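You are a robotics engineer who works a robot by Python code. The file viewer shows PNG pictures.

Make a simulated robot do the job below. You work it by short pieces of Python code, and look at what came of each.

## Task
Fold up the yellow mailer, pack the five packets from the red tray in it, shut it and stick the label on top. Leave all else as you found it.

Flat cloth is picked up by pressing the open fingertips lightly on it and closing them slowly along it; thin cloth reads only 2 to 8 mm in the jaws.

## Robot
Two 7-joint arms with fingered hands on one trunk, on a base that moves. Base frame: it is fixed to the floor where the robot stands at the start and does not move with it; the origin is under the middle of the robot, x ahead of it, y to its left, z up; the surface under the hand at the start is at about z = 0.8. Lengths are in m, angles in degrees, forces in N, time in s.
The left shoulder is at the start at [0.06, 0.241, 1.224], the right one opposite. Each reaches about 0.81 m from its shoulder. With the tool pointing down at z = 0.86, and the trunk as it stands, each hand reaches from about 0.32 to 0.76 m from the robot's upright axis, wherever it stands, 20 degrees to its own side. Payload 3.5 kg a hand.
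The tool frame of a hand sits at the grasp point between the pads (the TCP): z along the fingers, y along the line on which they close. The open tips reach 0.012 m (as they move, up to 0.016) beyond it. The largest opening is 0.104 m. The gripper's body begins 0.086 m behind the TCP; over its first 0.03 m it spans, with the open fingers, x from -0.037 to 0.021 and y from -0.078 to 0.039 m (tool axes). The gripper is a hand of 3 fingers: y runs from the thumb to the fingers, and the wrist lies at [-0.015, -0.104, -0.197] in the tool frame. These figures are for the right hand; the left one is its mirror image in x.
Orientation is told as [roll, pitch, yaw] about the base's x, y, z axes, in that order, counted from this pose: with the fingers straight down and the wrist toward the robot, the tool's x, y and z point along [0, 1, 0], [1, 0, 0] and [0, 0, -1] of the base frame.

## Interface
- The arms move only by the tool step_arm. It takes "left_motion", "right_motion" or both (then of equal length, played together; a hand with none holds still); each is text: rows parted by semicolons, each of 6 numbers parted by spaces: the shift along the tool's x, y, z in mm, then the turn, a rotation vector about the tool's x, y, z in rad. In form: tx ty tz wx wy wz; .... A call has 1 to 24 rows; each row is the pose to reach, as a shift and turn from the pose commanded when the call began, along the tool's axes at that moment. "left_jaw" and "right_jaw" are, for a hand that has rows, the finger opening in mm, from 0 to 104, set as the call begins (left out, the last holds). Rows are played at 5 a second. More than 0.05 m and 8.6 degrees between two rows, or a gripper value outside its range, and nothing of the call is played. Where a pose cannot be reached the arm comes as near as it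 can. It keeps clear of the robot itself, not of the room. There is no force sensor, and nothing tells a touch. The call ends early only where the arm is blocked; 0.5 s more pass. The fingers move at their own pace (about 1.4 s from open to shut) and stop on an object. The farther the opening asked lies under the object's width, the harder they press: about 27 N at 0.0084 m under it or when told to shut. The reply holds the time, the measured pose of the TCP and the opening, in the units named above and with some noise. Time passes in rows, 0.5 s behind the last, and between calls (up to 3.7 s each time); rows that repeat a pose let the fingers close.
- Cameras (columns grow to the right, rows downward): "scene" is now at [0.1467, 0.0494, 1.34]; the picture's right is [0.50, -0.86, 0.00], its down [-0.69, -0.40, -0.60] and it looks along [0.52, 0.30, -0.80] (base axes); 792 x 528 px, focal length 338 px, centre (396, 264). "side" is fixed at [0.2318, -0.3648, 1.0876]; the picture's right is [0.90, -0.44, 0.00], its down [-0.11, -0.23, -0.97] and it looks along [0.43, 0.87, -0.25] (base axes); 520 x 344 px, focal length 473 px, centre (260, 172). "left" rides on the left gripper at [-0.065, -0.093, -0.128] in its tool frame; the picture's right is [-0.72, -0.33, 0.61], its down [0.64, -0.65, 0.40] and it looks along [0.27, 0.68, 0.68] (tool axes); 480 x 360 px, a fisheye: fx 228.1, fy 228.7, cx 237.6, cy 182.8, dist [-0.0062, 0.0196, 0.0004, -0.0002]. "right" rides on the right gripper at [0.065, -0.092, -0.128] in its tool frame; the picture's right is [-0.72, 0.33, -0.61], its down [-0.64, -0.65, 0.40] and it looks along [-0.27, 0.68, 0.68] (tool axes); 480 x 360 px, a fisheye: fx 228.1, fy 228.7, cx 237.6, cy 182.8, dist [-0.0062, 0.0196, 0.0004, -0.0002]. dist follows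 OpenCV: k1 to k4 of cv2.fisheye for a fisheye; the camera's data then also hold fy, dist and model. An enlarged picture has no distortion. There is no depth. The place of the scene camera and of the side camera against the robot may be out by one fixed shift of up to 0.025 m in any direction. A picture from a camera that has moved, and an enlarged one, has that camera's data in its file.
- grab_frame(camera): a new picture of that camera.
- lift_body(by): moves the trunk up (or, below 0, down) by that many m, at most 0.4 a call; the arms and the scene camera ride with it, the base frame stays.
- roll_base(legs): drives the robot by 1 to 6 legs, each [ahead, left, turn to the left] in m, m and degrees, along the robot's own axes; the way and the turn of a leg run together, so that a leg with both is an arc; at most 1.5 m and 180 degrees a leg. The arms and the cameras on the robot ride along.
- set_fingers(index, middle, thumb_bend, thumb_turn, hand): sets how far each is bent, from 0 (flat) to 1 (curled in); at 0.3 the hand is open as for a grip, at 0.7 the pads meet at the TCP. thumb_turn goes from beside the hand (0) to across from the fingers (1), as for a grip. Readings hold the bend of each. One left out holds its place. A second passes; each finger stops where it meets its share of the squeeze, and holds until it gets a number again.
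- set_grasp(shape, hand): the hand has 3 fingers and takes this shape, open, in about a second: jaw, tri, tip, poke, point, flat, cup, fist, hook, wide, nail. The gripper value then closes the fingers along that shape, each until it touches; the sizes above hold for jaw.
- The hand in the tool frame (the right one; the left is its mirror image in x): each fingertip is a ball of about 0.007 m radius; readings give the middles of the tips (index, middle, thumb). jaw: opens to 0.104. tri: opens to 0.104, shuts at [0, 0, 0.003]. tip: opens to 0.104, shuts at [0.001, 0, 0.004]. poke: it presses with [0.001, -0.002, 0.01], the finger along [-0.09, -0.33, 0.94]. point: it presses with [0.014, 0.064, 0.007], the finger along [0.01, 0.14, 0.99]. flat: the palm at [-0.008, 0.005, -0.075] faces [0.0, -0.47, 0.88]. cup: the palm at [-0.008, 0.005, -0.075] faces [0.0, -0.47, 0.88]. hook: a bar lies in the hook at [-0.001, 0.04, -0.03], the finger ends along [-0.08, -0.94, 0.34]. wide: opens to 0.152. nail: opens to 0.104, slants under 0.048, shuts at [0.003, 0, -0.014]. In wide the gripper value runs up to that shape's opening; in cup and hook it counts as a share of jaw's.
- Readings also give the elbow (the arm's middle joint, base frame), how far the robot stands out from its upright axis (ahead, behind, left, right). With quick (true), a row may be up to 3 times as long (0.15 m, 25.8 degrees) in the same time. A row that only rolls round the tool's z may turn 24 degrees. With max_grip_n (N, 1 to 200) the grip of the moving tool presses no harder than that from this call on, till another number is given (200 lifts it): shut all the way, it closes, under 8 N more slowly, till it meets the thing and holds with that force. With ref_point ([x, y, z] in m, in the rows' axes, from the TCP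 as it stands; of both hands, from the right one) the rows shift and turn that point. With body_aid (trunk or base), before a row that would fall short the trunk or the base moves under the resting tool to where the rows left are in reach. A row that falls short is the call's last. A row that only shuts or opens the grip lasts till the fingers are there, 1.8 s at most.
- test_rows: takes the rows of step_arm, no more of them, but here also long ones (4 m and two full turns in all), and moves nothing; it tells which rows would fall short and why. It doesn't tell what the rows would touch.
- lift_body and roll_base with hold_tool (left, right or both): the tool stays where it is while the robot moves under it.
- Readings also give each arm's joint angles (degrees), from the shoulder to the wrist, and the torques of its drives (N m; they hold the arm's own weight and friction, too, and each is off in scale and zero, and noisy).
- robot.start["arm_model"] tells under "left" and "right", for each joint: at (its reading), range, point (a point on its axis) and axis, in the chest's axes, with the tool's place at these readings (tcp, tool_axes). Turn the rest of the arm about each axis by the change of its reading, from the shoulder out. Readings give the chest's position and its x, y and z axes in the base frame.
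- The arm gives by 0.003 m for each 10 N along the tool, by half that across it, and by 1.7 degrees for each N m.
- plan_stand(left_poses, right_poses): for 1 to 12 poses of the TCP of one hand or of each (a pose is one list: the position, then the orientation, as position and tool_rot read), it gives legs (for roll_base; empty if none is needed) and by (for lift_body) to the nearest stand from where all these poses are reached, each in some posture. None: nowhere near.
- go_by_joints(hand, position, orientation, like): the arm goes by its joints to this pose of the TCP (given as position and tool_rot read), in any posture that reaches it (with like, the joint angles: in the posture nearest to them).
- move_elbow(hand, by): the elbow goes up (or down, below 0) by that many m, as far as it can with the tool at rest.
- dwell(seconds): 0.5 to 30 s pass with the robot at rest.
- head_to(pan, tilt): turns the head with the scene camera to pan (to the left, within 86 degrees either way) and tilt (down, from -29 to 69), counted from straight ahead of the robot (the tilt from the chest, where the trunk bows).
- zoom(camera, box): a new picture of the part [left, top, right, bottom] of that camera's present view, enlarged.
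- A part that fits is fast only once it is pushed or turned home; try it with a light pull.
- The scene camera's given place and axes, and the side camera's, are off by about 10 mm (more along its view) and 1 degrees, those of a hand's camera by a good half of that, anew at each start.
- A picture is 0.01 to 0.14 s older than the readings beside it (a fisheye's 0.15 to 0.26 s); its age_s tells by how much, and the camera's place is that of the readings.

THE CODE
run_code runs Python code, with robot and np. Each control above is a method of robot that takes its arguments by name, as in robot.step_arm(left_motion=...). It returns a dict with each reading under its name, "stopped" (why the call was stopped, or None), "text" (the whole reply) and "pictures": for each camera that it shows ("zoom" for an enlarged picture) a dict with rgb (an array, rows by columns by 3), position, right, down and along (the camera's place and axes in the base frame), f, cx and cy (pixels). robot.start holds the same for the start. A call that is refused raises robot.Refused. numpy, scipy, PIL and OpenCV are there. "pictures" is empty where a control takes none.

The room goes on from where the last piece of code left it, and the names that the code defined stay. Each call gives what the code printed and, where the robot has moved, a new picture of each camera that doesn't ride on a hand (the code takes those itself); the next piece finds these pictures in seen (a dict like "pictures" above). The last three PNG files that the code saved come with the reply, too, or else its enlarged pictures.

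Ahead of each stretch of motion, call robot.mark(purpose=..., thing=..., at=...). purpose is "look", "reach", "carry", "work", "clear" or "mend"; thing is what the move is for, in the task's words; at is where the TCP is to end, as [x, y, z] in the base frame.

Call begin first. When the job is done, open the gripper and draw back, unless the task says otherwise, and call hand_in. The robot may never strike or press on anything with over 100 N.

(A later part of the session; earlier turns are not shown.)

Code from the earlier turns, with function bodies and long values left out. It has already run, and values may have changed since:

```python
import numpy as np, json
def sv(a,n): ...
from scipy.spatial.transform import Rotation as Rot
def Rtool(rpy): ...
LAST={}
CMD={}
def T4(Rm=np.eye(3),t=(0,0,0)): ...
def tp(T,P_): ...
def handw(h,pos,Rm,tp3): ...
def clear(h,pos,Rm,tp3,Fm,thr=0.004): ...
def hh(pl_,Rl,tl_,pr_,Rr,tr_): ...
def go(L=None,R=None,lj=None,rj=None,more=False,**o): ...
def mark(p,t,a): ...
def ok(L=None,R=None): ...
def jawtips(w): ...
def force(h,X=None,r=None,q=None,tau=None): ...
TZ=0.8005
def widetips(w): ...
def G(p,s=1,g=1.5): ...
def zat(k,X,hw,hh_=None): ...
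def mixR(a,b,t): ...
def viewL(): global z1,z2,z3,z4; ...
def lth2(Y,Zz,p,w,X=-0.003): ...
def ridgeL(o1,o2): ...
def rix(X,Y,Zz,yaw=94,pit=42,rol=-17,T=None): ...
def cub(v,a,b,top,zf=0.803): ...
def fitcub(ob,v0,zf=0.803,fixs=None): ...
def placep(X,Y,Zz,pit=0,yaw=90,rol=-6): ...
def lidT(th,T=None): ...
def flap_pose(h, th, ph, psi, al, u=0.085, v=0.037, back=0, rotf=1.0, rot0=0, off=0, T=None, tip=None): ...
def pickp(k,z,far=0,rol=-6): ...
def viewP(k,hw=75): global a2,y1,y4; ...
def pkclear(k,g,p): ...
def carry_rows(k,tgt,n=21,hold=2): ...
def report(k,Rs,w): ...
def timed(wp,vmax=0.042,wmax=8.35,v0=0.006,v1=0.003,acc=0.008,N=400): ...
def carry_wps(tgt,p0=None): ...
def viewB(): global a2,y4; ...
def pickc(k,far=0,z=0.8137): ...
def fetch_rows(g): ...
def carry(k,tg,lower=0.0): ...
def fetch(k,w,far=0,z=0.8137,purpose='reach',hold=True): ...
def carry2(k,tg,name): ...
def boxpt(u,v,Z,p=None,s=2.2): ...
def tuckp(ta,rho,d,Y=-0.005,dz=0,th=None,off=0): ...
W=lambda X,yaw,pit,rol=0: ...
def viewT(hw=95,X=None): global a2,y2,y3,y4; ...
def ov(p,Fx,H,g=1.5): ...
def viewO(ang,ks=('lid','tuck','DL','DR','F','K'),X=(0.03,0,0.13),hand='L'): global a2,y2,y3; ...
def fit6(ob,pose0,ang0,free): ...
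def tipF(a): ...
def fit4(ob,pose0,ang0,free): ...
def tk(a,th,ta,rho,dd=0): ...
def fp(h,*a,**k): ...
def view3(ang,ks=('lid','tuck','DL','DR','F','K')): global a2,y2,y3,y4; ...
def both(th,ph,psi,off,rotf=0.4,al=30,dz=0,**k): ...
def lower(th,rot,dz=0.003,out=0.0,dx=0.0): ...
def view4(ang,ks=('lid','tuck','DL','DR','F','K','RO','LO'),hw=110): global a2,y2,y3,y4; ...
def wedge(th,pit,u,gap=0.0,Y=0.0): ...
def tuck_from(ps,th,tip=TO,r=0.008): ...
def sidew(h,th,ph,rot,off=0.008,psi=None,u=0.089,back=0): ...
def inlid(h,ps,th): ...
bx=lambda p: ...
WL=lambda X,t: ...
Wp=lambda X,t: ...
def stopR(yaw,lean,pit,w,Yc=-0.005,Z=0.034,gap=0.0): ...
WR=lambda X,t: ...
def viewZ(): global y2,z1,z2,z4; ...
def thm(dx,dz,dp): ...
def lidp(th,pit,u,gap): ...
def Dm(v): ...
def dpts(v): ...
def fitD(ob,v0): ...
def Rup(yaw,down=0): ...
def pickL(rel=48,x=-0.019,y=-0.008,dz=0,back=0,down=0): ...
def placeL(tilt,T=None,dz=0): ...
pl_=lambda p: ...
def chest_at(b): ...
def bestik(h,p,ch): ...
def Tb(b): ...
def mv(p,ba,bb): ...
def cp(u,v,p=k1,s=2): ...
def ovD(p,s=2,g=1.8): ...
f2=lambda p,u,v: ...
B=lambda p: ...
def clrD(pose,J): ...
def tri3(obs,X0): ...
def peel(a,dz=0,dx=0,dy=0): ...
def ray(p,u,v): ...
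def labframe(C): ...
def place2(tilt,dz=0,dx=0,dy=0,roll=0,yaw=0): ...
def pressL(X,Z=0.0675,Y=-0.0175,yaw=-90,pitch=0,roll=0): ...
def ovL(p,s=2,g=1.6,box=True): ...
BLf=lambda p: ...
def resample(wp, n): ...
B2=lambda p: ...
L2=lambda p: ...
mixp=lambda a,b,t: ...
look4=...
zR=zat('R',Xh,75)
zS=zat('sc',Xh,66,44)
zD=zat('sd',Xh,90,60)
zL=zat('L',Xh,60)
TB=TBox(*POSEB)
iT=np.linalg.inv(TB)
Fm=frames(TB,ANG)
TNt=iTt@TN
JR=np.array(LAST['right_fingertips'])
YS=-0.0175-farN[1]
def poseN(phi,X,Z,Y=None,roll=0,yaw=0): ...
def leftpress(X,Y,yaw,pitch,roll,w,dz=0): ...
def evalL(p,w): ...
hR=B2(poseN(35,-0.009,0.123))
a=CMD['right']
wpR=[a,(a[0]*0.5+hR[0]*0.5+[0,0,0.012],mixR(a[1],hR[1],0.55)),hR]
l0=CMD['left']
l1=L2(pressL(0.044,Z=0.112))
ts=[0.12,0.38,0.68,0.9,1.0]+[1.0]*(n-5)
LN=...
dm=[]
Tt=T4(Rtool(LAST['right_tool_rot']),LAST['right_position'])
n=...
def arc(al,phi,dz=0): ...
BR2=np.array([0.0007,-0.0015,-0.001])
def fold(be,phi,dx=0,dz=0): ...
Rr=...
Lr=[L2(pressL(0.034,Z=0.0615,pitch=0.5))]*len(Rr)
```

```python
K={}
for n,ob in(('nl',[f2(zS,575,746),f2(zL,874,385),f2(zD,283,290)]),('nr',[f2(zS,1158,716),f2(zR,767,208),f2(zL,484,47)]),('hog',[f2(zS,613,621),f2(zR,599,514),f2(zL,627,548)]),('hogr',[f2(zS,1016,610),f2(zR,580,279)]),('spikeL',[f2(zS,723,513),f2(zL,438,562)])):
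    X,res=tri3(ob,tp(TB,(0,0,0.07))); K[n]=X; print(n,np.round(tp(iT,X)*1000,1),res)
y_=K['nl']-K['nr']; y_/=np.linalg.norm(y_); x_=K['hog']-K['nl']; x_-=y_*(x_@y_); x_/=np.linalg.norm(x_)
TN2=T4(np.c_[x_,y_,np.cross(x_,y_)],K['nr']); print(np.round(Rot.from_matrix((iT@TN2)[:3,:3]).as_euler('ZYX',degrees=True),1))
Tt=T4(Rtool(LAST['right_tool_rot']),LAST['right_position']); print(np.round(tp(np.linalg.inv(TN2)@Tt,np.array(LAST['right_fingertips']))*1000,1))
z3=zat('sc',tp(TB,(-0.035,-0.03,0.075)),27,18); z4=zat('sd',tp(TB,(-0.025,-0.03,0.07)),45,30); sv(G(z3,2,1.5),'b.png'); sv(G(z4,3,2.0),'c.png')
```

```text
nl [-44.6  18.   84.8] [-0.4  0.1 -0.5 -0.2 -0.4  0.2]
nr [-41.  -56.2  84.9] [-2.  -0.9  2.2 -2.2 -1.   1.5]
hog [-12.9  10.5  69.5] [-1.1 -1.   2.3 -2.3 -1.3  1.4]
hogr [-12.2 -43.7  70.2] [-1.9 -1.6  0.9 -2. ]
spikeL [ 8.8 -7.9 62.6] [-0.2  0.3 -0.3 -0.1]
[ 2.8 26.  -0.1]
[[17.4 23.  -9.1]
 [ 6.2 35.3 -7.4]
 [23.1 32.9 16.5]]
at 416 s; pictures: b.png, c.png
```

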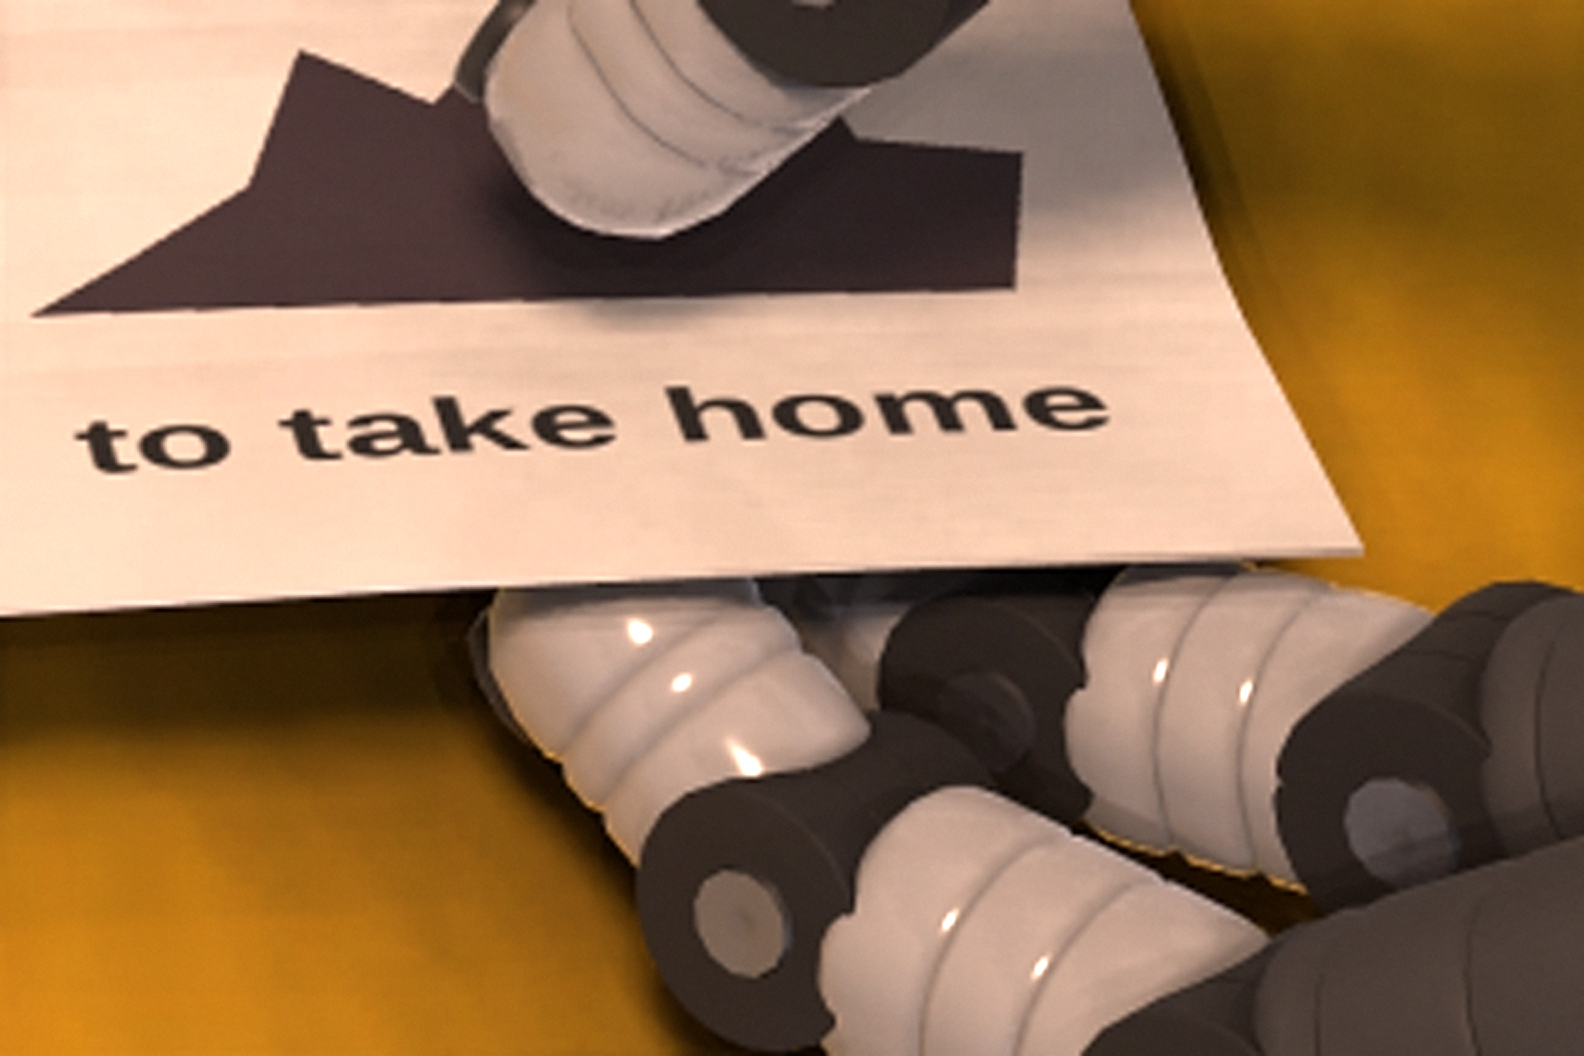

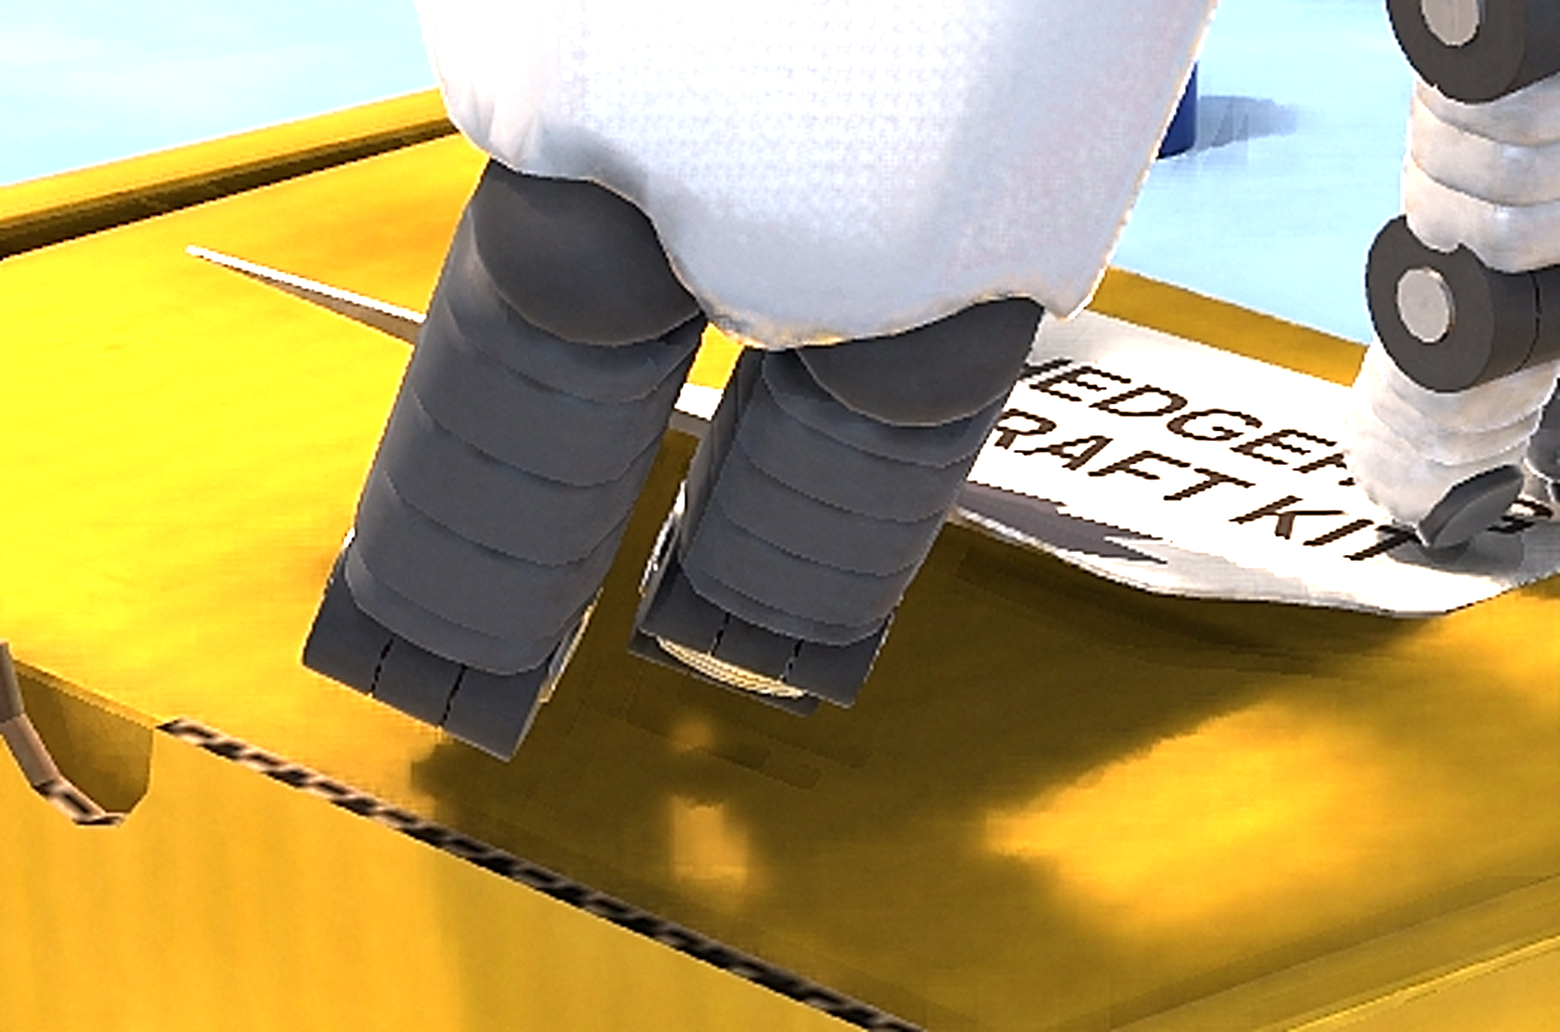

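```python
Rr=[B2(poseN(phi,X,Z)) for phi,X,Z in((64,-0.0235,0.0733),(68,-0.027,0.0728),(72,-0.032,0.0722),(75,-0.0365,0.0717),(76,-0.038,0.0715))]
for p in Rr: print(np.round(tp(iT@T4(p[1],p[0]-BR2),JR)*1000).tolist(),clear('right',p[0]-BR2,p[1],JR,Fm,0.006),hh(*CMD['left'],widetips(0.042),p[0],p[1],JR))
if ok(None,Rr):
    mark('clear','label',Rr[-1][0]); r=go(None,Rr,more=True); print(force('left'),force('right')); look4()
```

```text
[[-33.0, -31.0, 69.0], [-42.0, -20.0, 76.0], [-16.0, -21.0, 89.0]] ['lid/index:3'] (17, np.str_('index1'), np.str_('thumb1'))
[[-36.0, -31.0, 69.0], [-45.0, -20.0, 77.0], [-18.0, -21.0, 88.0]] ['lid/index:3'] (17, np.str_('index1'), np.str_('thumb1'))
[[-42.0, -31.0, 70.0], [-50.0, -20.0, 77.0], [-22.0, -21.0, 87.0]] ['lid/index:3'] (18, np.str_('index1'), np.str_('thumb1'))
[[-46.0, -31.0, 70.0], [-54.0, -20.0, 78.0], [-26.0, -21.0, 86.0]] ['lid/index:3'] (19, np.str_('index1'), np.str_('thumb1'))
[[-48.0, -31.0, 69.0], [-55.0, -20.0, 78.0], [-27.0, -21.0, 85.0]] ['lid/index:3'] (20, np.str_('index1'), np.str_('thumb1'))
t 417.6 stopped: None
left: p[0.5371, 0.1797, 0.8718] r[0.3, -0.8, -74.8] w0.0439 b[0.54, 0.53, 0.52, 1.0] q[95.9, 5.3, -124.6, 63.6, -35.7, 31.4, 120.1] dev mm [2.3 0.  6.2] deg [-0.2 -0.4  0.1]
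   tips(tool) [[-0.0058, 0.0285, 0.0043], [0.0102, 0.0293, 0.0046], [-0.0004, -0.0305, 0.0033]] tau [8.41, 0.65, 1.27, -0.53, -0.42, 0.2, -0.16] elbow [0.3235, 0.434, 1.2033]
right: p[0.4682, 0.1497, 0.8811] r[-34.4, 27.7, -148.9] w0.0118 b[0.65, 0.65, 0.65, 1.0] q[89.9, 27.3, -107.8, 84.6, -61.2, 65.8, 6.8] dev mm [0.5 0.1 0.2] deg [-0. -0. -0.]
   tips(tool) [[0.006, 0.0132, 0.0041], [-0.0107, 0.0131, 0.0038], [0.0, -0.0142, 0.0037]] tau [15.7, 0.56, 5.49, 0.47, 0.35, -0.05, 0.12] elbow [0.4135, -0.1612, 1.1819]
[-0.8  0.2 12.6] [0.1 0.  1. ]
at 418 s; pictures: scene, side, a.png, b.png, c.png
```

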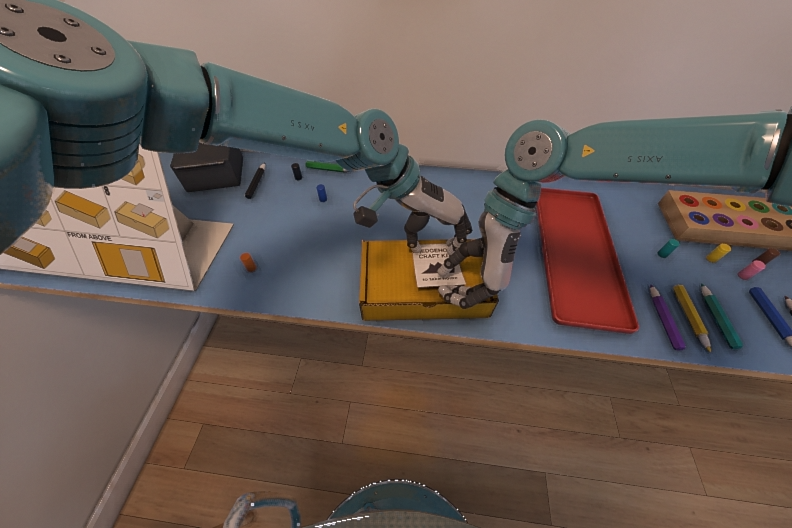

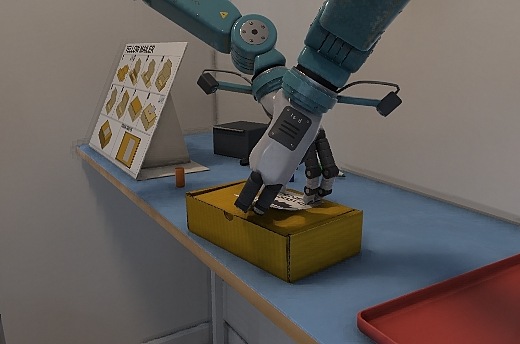

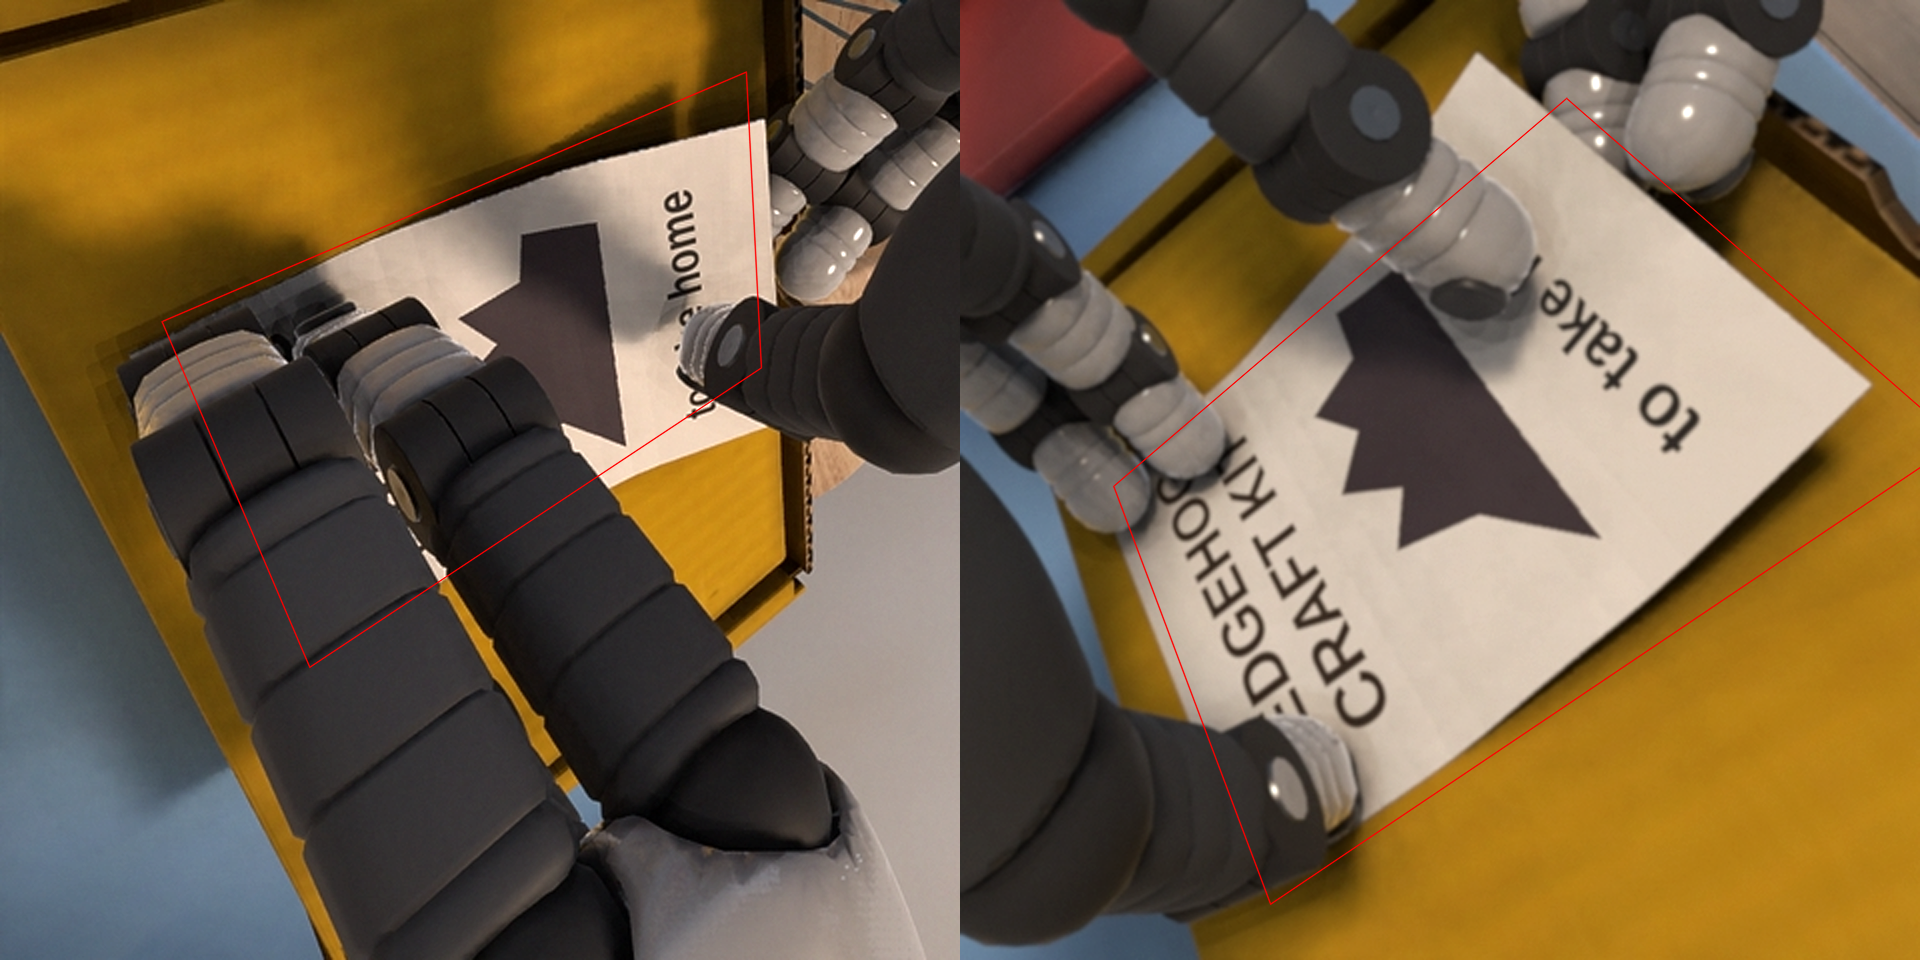

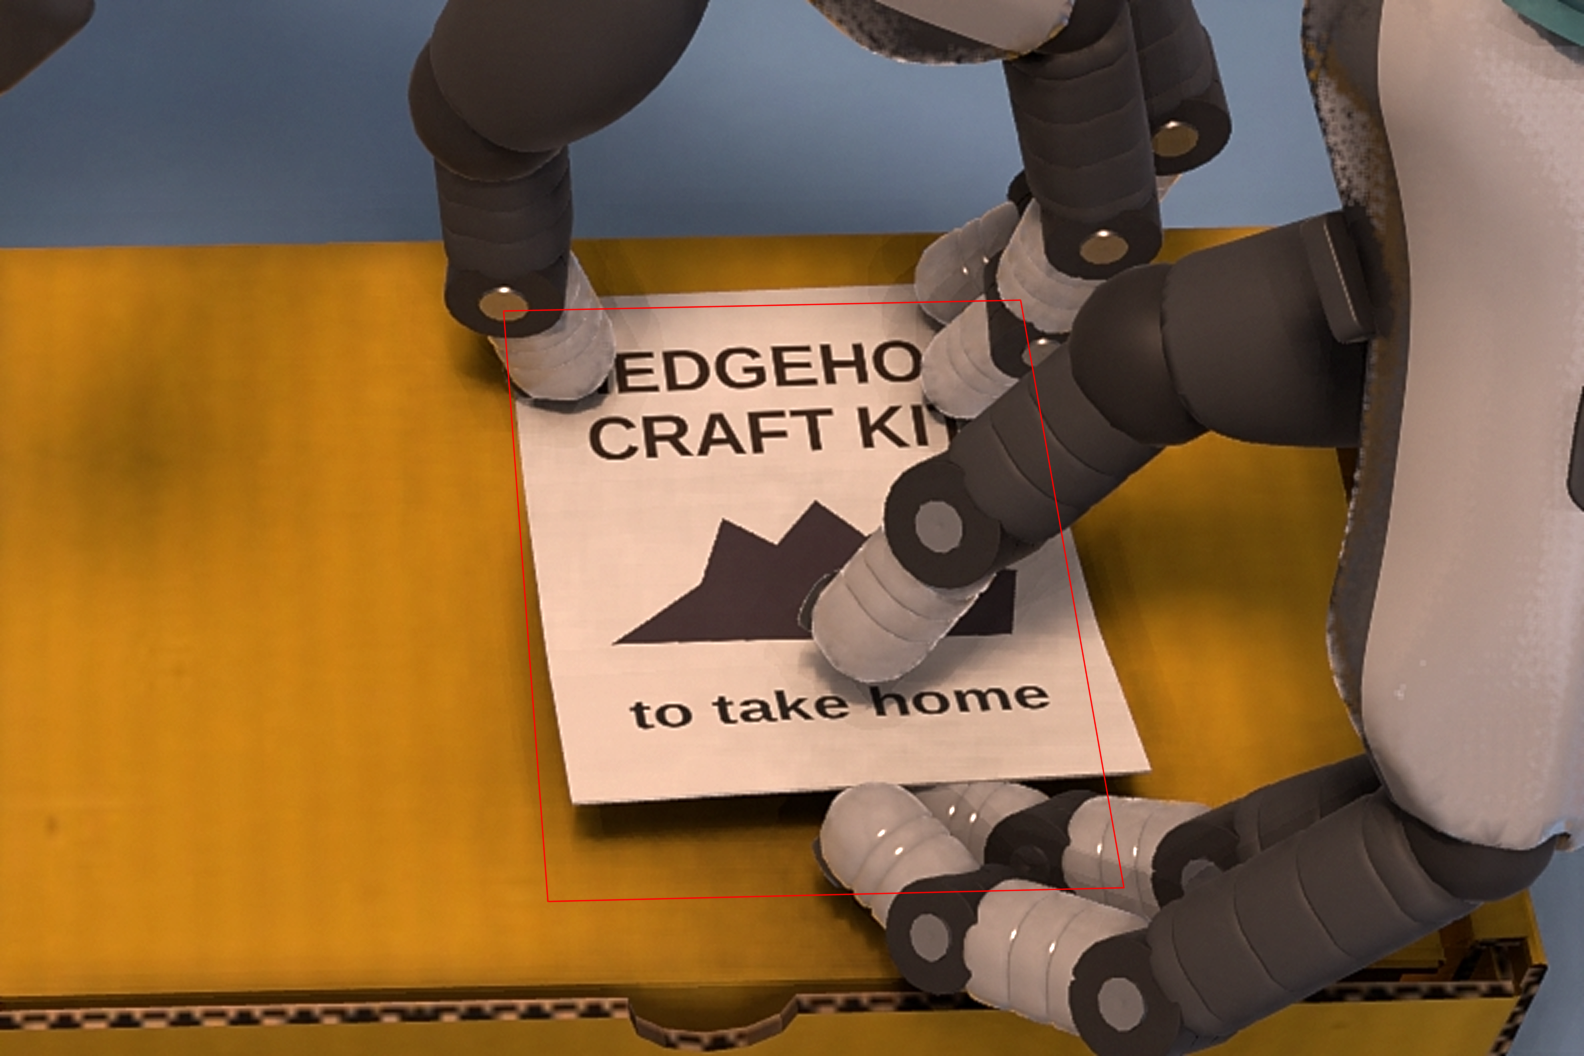

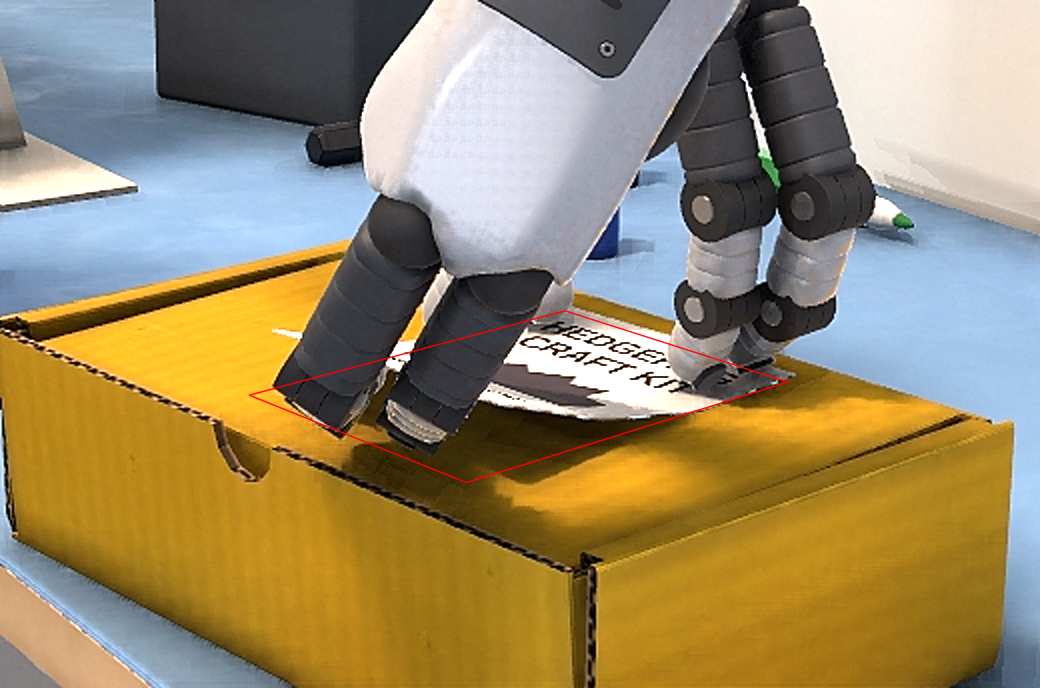

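```python
Rr=[B2(poseN(phi,X,Z,Y=YS+dy)) for phi,X,Z,dy in((77,-0.042,0.0715,0),(78,-0.050,0.0716,0),(78,-0.061,0.0725,-0.001),(78,-0.073,0.075,-0.005),(77,-0.083,0.079,-0.012),(76,-0.088,0.083,-0.018))]
for p in Rr: print(np.round(tp(iT@T4(p[1],p[0]-BR2),JR)*1000).tolist(),clear('right',p[0]-BR2,p[1],JR,Fm,0.006),hh(*CMD['left'],widetips(0.042),p[0],p[1],JR))
if ok(None,Rr):
    mark('clear','label',Rr[-1][0]); r=go(None,Rr,more=True); print(force('left'),force('right')); look4()
```

```text
[[-52.0, -31.0, 70.0], [-59.0, -20.0, 78.0], [-31.0, -21.0, 85.0]] ['lid/index:3'] (23, np.str_('index1'), np.str_('thumb1'))
[[-60.0, -31.0, 70.0], [-67.0, -20.0, 79.0], [-39.0, -21.0, 85.0]] ['F/index:5', 'lid/index:4', 'tuck/index:4'] (30, np.str_('index1'), np.str_('thumb1'))
[[-71.0, -32.0, 71.0], [-78.0, -21.0, 80.0], [-50.0, -22.0, 86.0]] ['F/index:5'] (41, np.str_('index1'), np.str_('thumb1'))
[[-83.0, -36.0, 73.0], [-90.0, -25.0, 82.0], [-62.0, -26.0, 88.0]] [] (53, np.str_('index1'), np.str_('thumb1'))
[[-93.0, -43.0, 77.0], [-100.0, -32.0, 86.0], [-72.0, -33.0, 93.0]] [] (65, np.str_('index1'), np.str_('thumb1'))
[[-98.0, -49.0, 81.0], [-105.0, -38.0, 89.0], [-77.0, -39.0, 97.0]] [] (72, np.str_('index1'), np.str_('thumb1'))
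t 419.3 stopped: None
left: p[0.5369, 0.1797, 0.8718] r[0.4, -0.7, -75.0] w0.0432 b[0.54, 0.53, 0.53, 1.0] q[96.3, 5.5, -124.6, 64.1, -35.7, 31.3, 120.3] dev mm [2.1 0.  6.2] deg [-0.1 -0.4 -0.1]
   tips(tool) [[-0.0058, 0.0285, 0.0043], [0.0102, 0.0293, 0.0046], [-0.0004, -0.0305, 0.0033]] tau [8.14, 0.68, 1.32, -0.13, -0.37, 0.22, -0.15] elbow [0.3289, 0.4333, 1.2025]
right: p[0.4232, 0.1216, 0.8938] r[-34.5, 27.7, -149.1] w0.0118 b[0.65, 0.65, 0.65, 1.0] q[94.1, 35.4, -111.3, 101.0, -63.8, 60.9, 13.9] dev mm [-1.   2.4  1.4] deg [ 0.   0.  -0.2]
   tips(tool) [[0.006, 0.0132, 0.0041], [-0.0107, 0.0131, 0.0038], [0.0, -0.0142, 0.0037]] tau [13.75, 1.09, 5.55, 0.64, 0.47, 0.06, 0.16] elbow [0.4077, -0.2012, 1.1995]
[-0.4  0.5 12.8] [0.5 0.8 0.6]
at 419 s; pictures: scene, side, a.png, b.png, c.png
```

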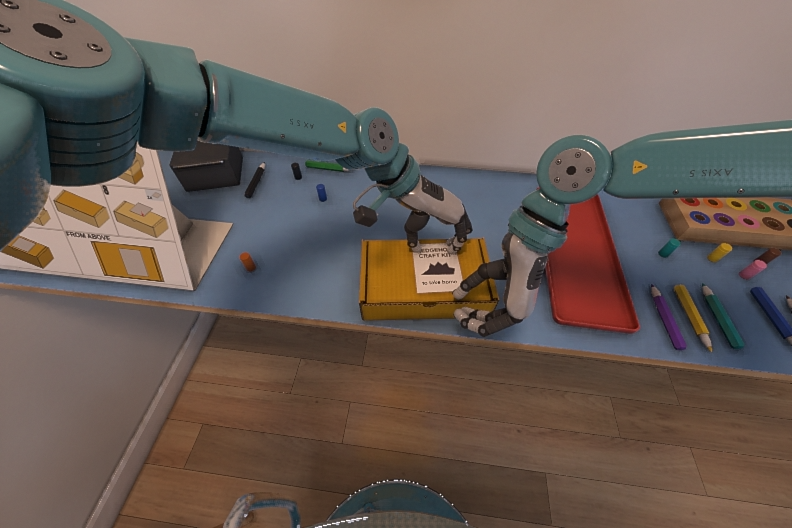

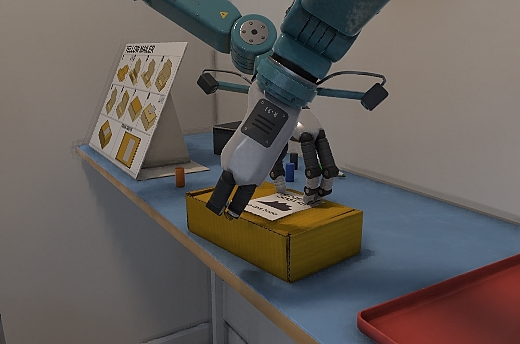

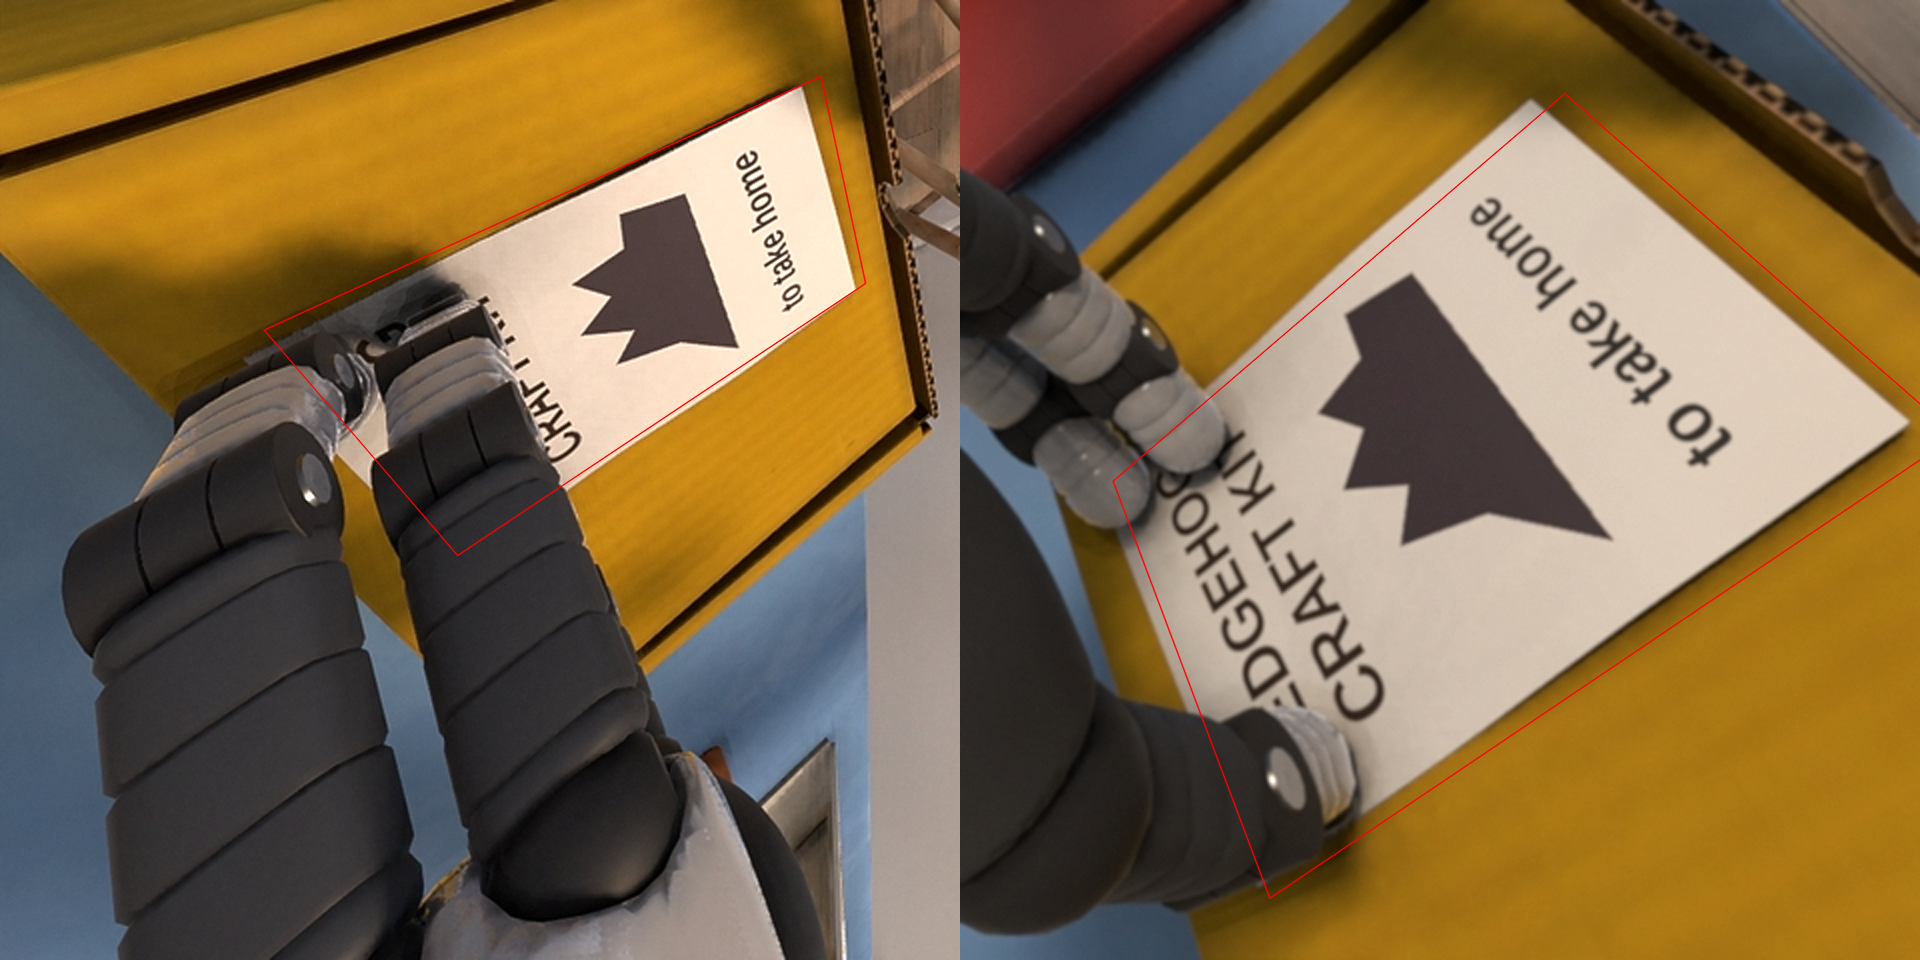

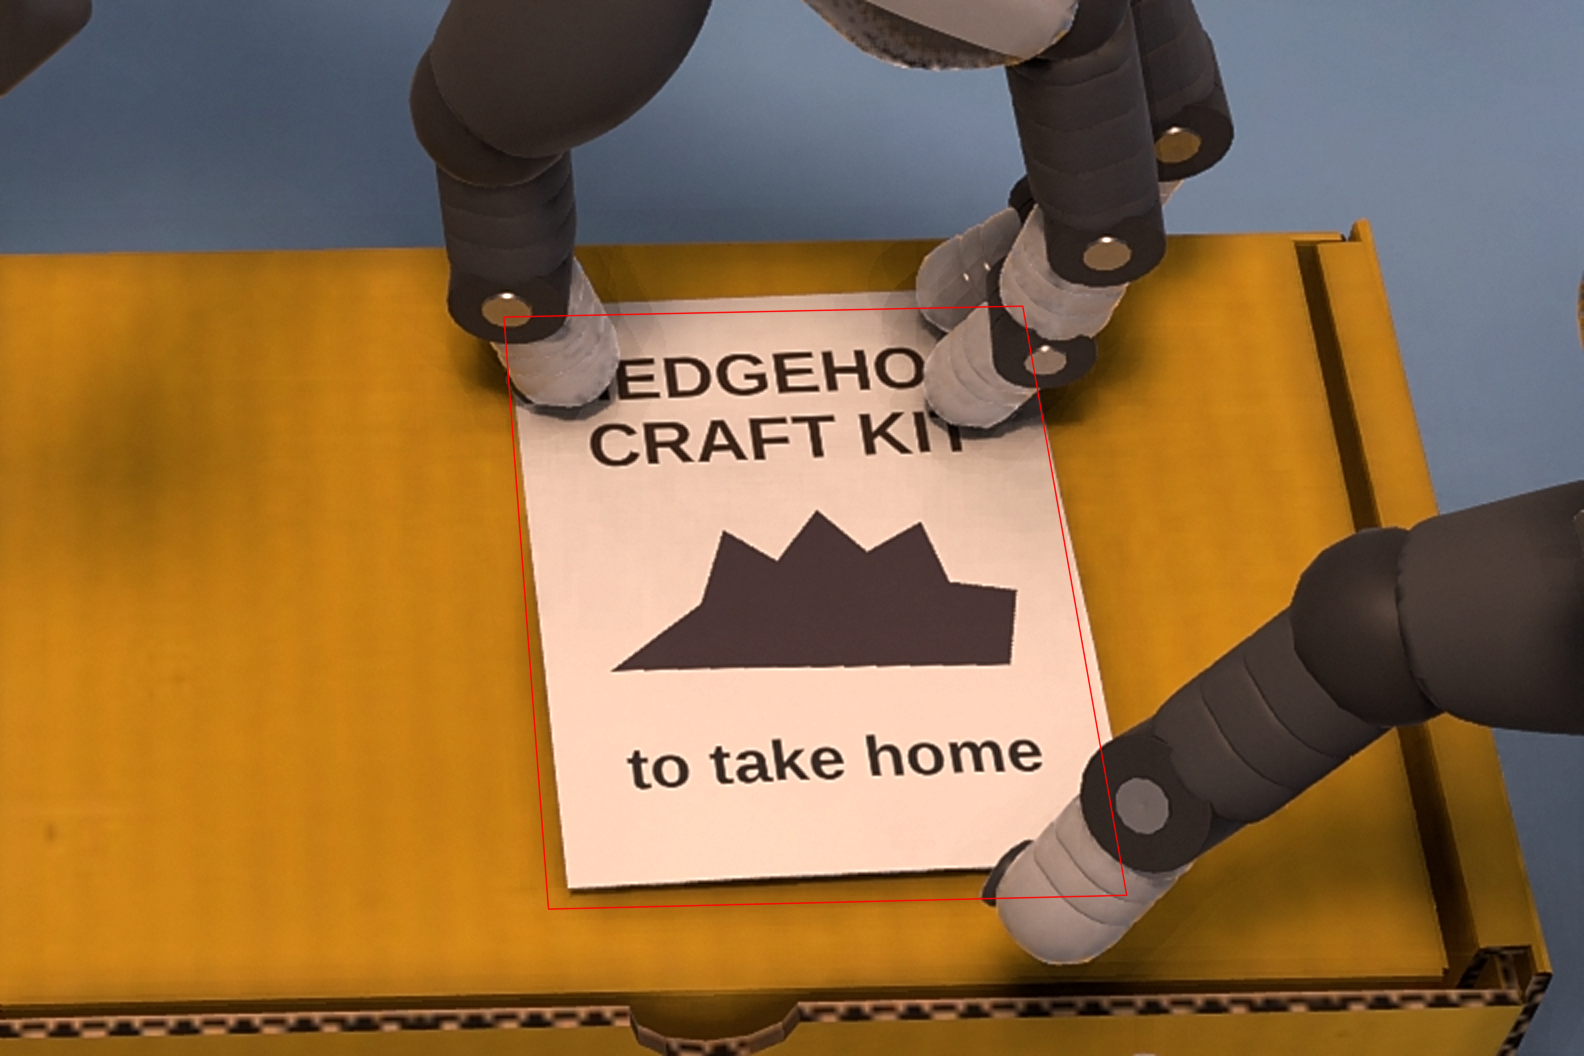

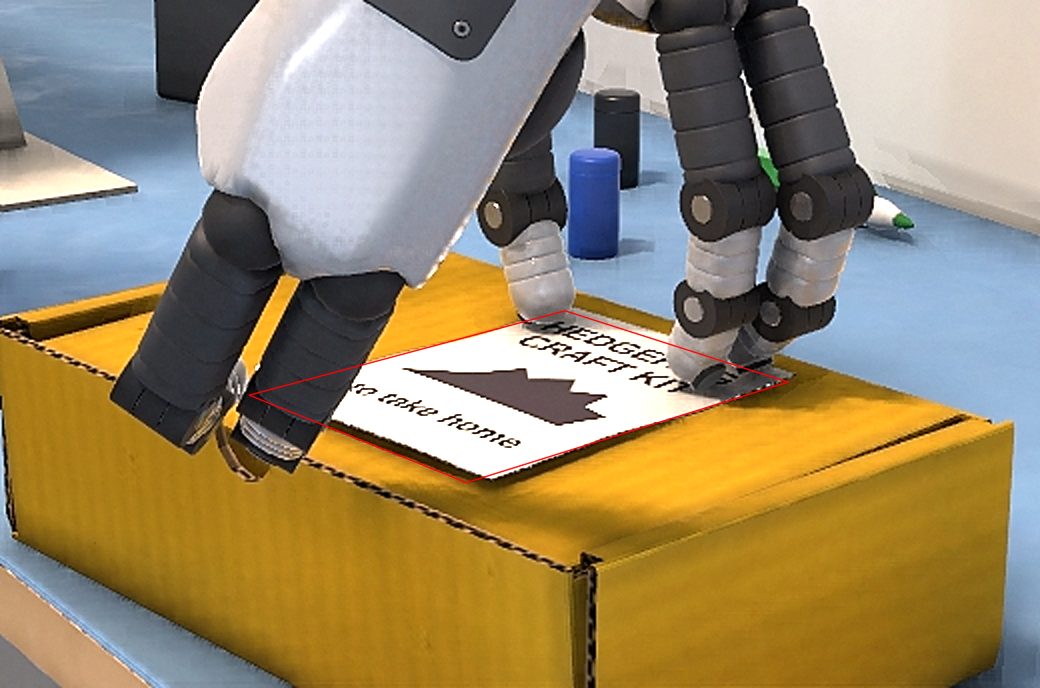

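```python
def stationrows(X0,X1,Y1,Zp):
    return [L2(pressL(X,Z=Z,Y=Y1,pitch=0.8)) for X,Z in((X0-0.001,0.0695),(X0*0.72+X1*0.28,0.0755),(X0*0.28+X1*0.72,0.0755),(X1+0.001,0.070),(X1,0.0640),(X1,Zp),(X1,Zp))]
Lr=stationrows(0.034,0.009,-0.019,0.0608)
a=CMD['right']; e=(tp(TB,(-0.115,-0.165,0.155)),a[1])
Rr=[mixp(a,e,t) for t in (0.07,0.23,0.45,0.68,0.87,0.97,1.0)]
ws=np.minimum(0.09,0.012+0.074*(0.2*np.arange(1,8)+0.26))
print([hh(a_[0],a_[1],widetips(0.01),b_[0],b_[1],jawtips(w))[0] for a_,b_,w in zip(Lr,Rr,ws)],[clear('right',b_[0],b_[1],jawtips(w),Fm,0.01) for b_,w in zip(Rr,ws)],e[0])
if ok(Lr,Rr):
    mark('work','label',Lr[-1][0]); r=go(Lr,Rr,lj=5,rj=90,more=True); print(force('left'))
    print(np.round(tp(iT@T4(Rtool(LAST['left_tool_rot']),LAST['left_position']),np.array(LAST['left_fingertips']))*1000,1))
    look4()
```

```text
[65, 63, 58, 68, 90, 103, 107] [[], [], [], [], [], [], []] [ 0.43063449 -0.00182117  0.9555    ]
t 421.2 stopped: None
left: p[0.5125, 0.1715, 0.871] r[-0.2, -0.9, -74.7] w0.0037 b[0.7, 0.7, 0.68, 1.0] q[97.3, 7.2, -125.4, 71.9, -40.5, 26.5, 126.5] dev mm [ 1.5 -0.2  6.1] deg [-0.1  0.2  0.2]
   tips(tool) [[-0.0053, 0.008, 0.004], [0.0099, 0.0086, 0.0034], [0.0003, -0.0065, 0.0019]] tau [10.03, -0.16, 1.95, -0.19, -0.22, 0.02, -0.08] elbow [0.3251, 0.4433, 1.2129]
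right: p[0.4318, -0.0027, 0.9553] r[-34.5, 27.6, -149.1] w0.0901 b[0.36, 0.36, 0.35, 0.98] q[102.1, 57.8, -110.6, 109.9, -60.7, 73.9, 4.0] dev mm [ 1.2 -0.9 -0.2] deg [-0.   0.1 -0.2]
   tips(tool) [[0.0055, 0.0518, 0.0039], [-0.0113, 0.0518, 0.0041], [-0.0003, -0.0529, 0.0032]] tau [12.91, -0.15, 5.31, 0.56, 0.34, 0.05, 0.22] elbow [0.3466, -0.3053, 1.2329]
[-0.7  1.   9.9]
[[  3.9 -27.1  66.6]
 [ 19.1 -27.6  67.2]
 [  9.5 -12.5  68.5]]
at 421 s; pictures: scene, side, a.png, b.png, c.png
```

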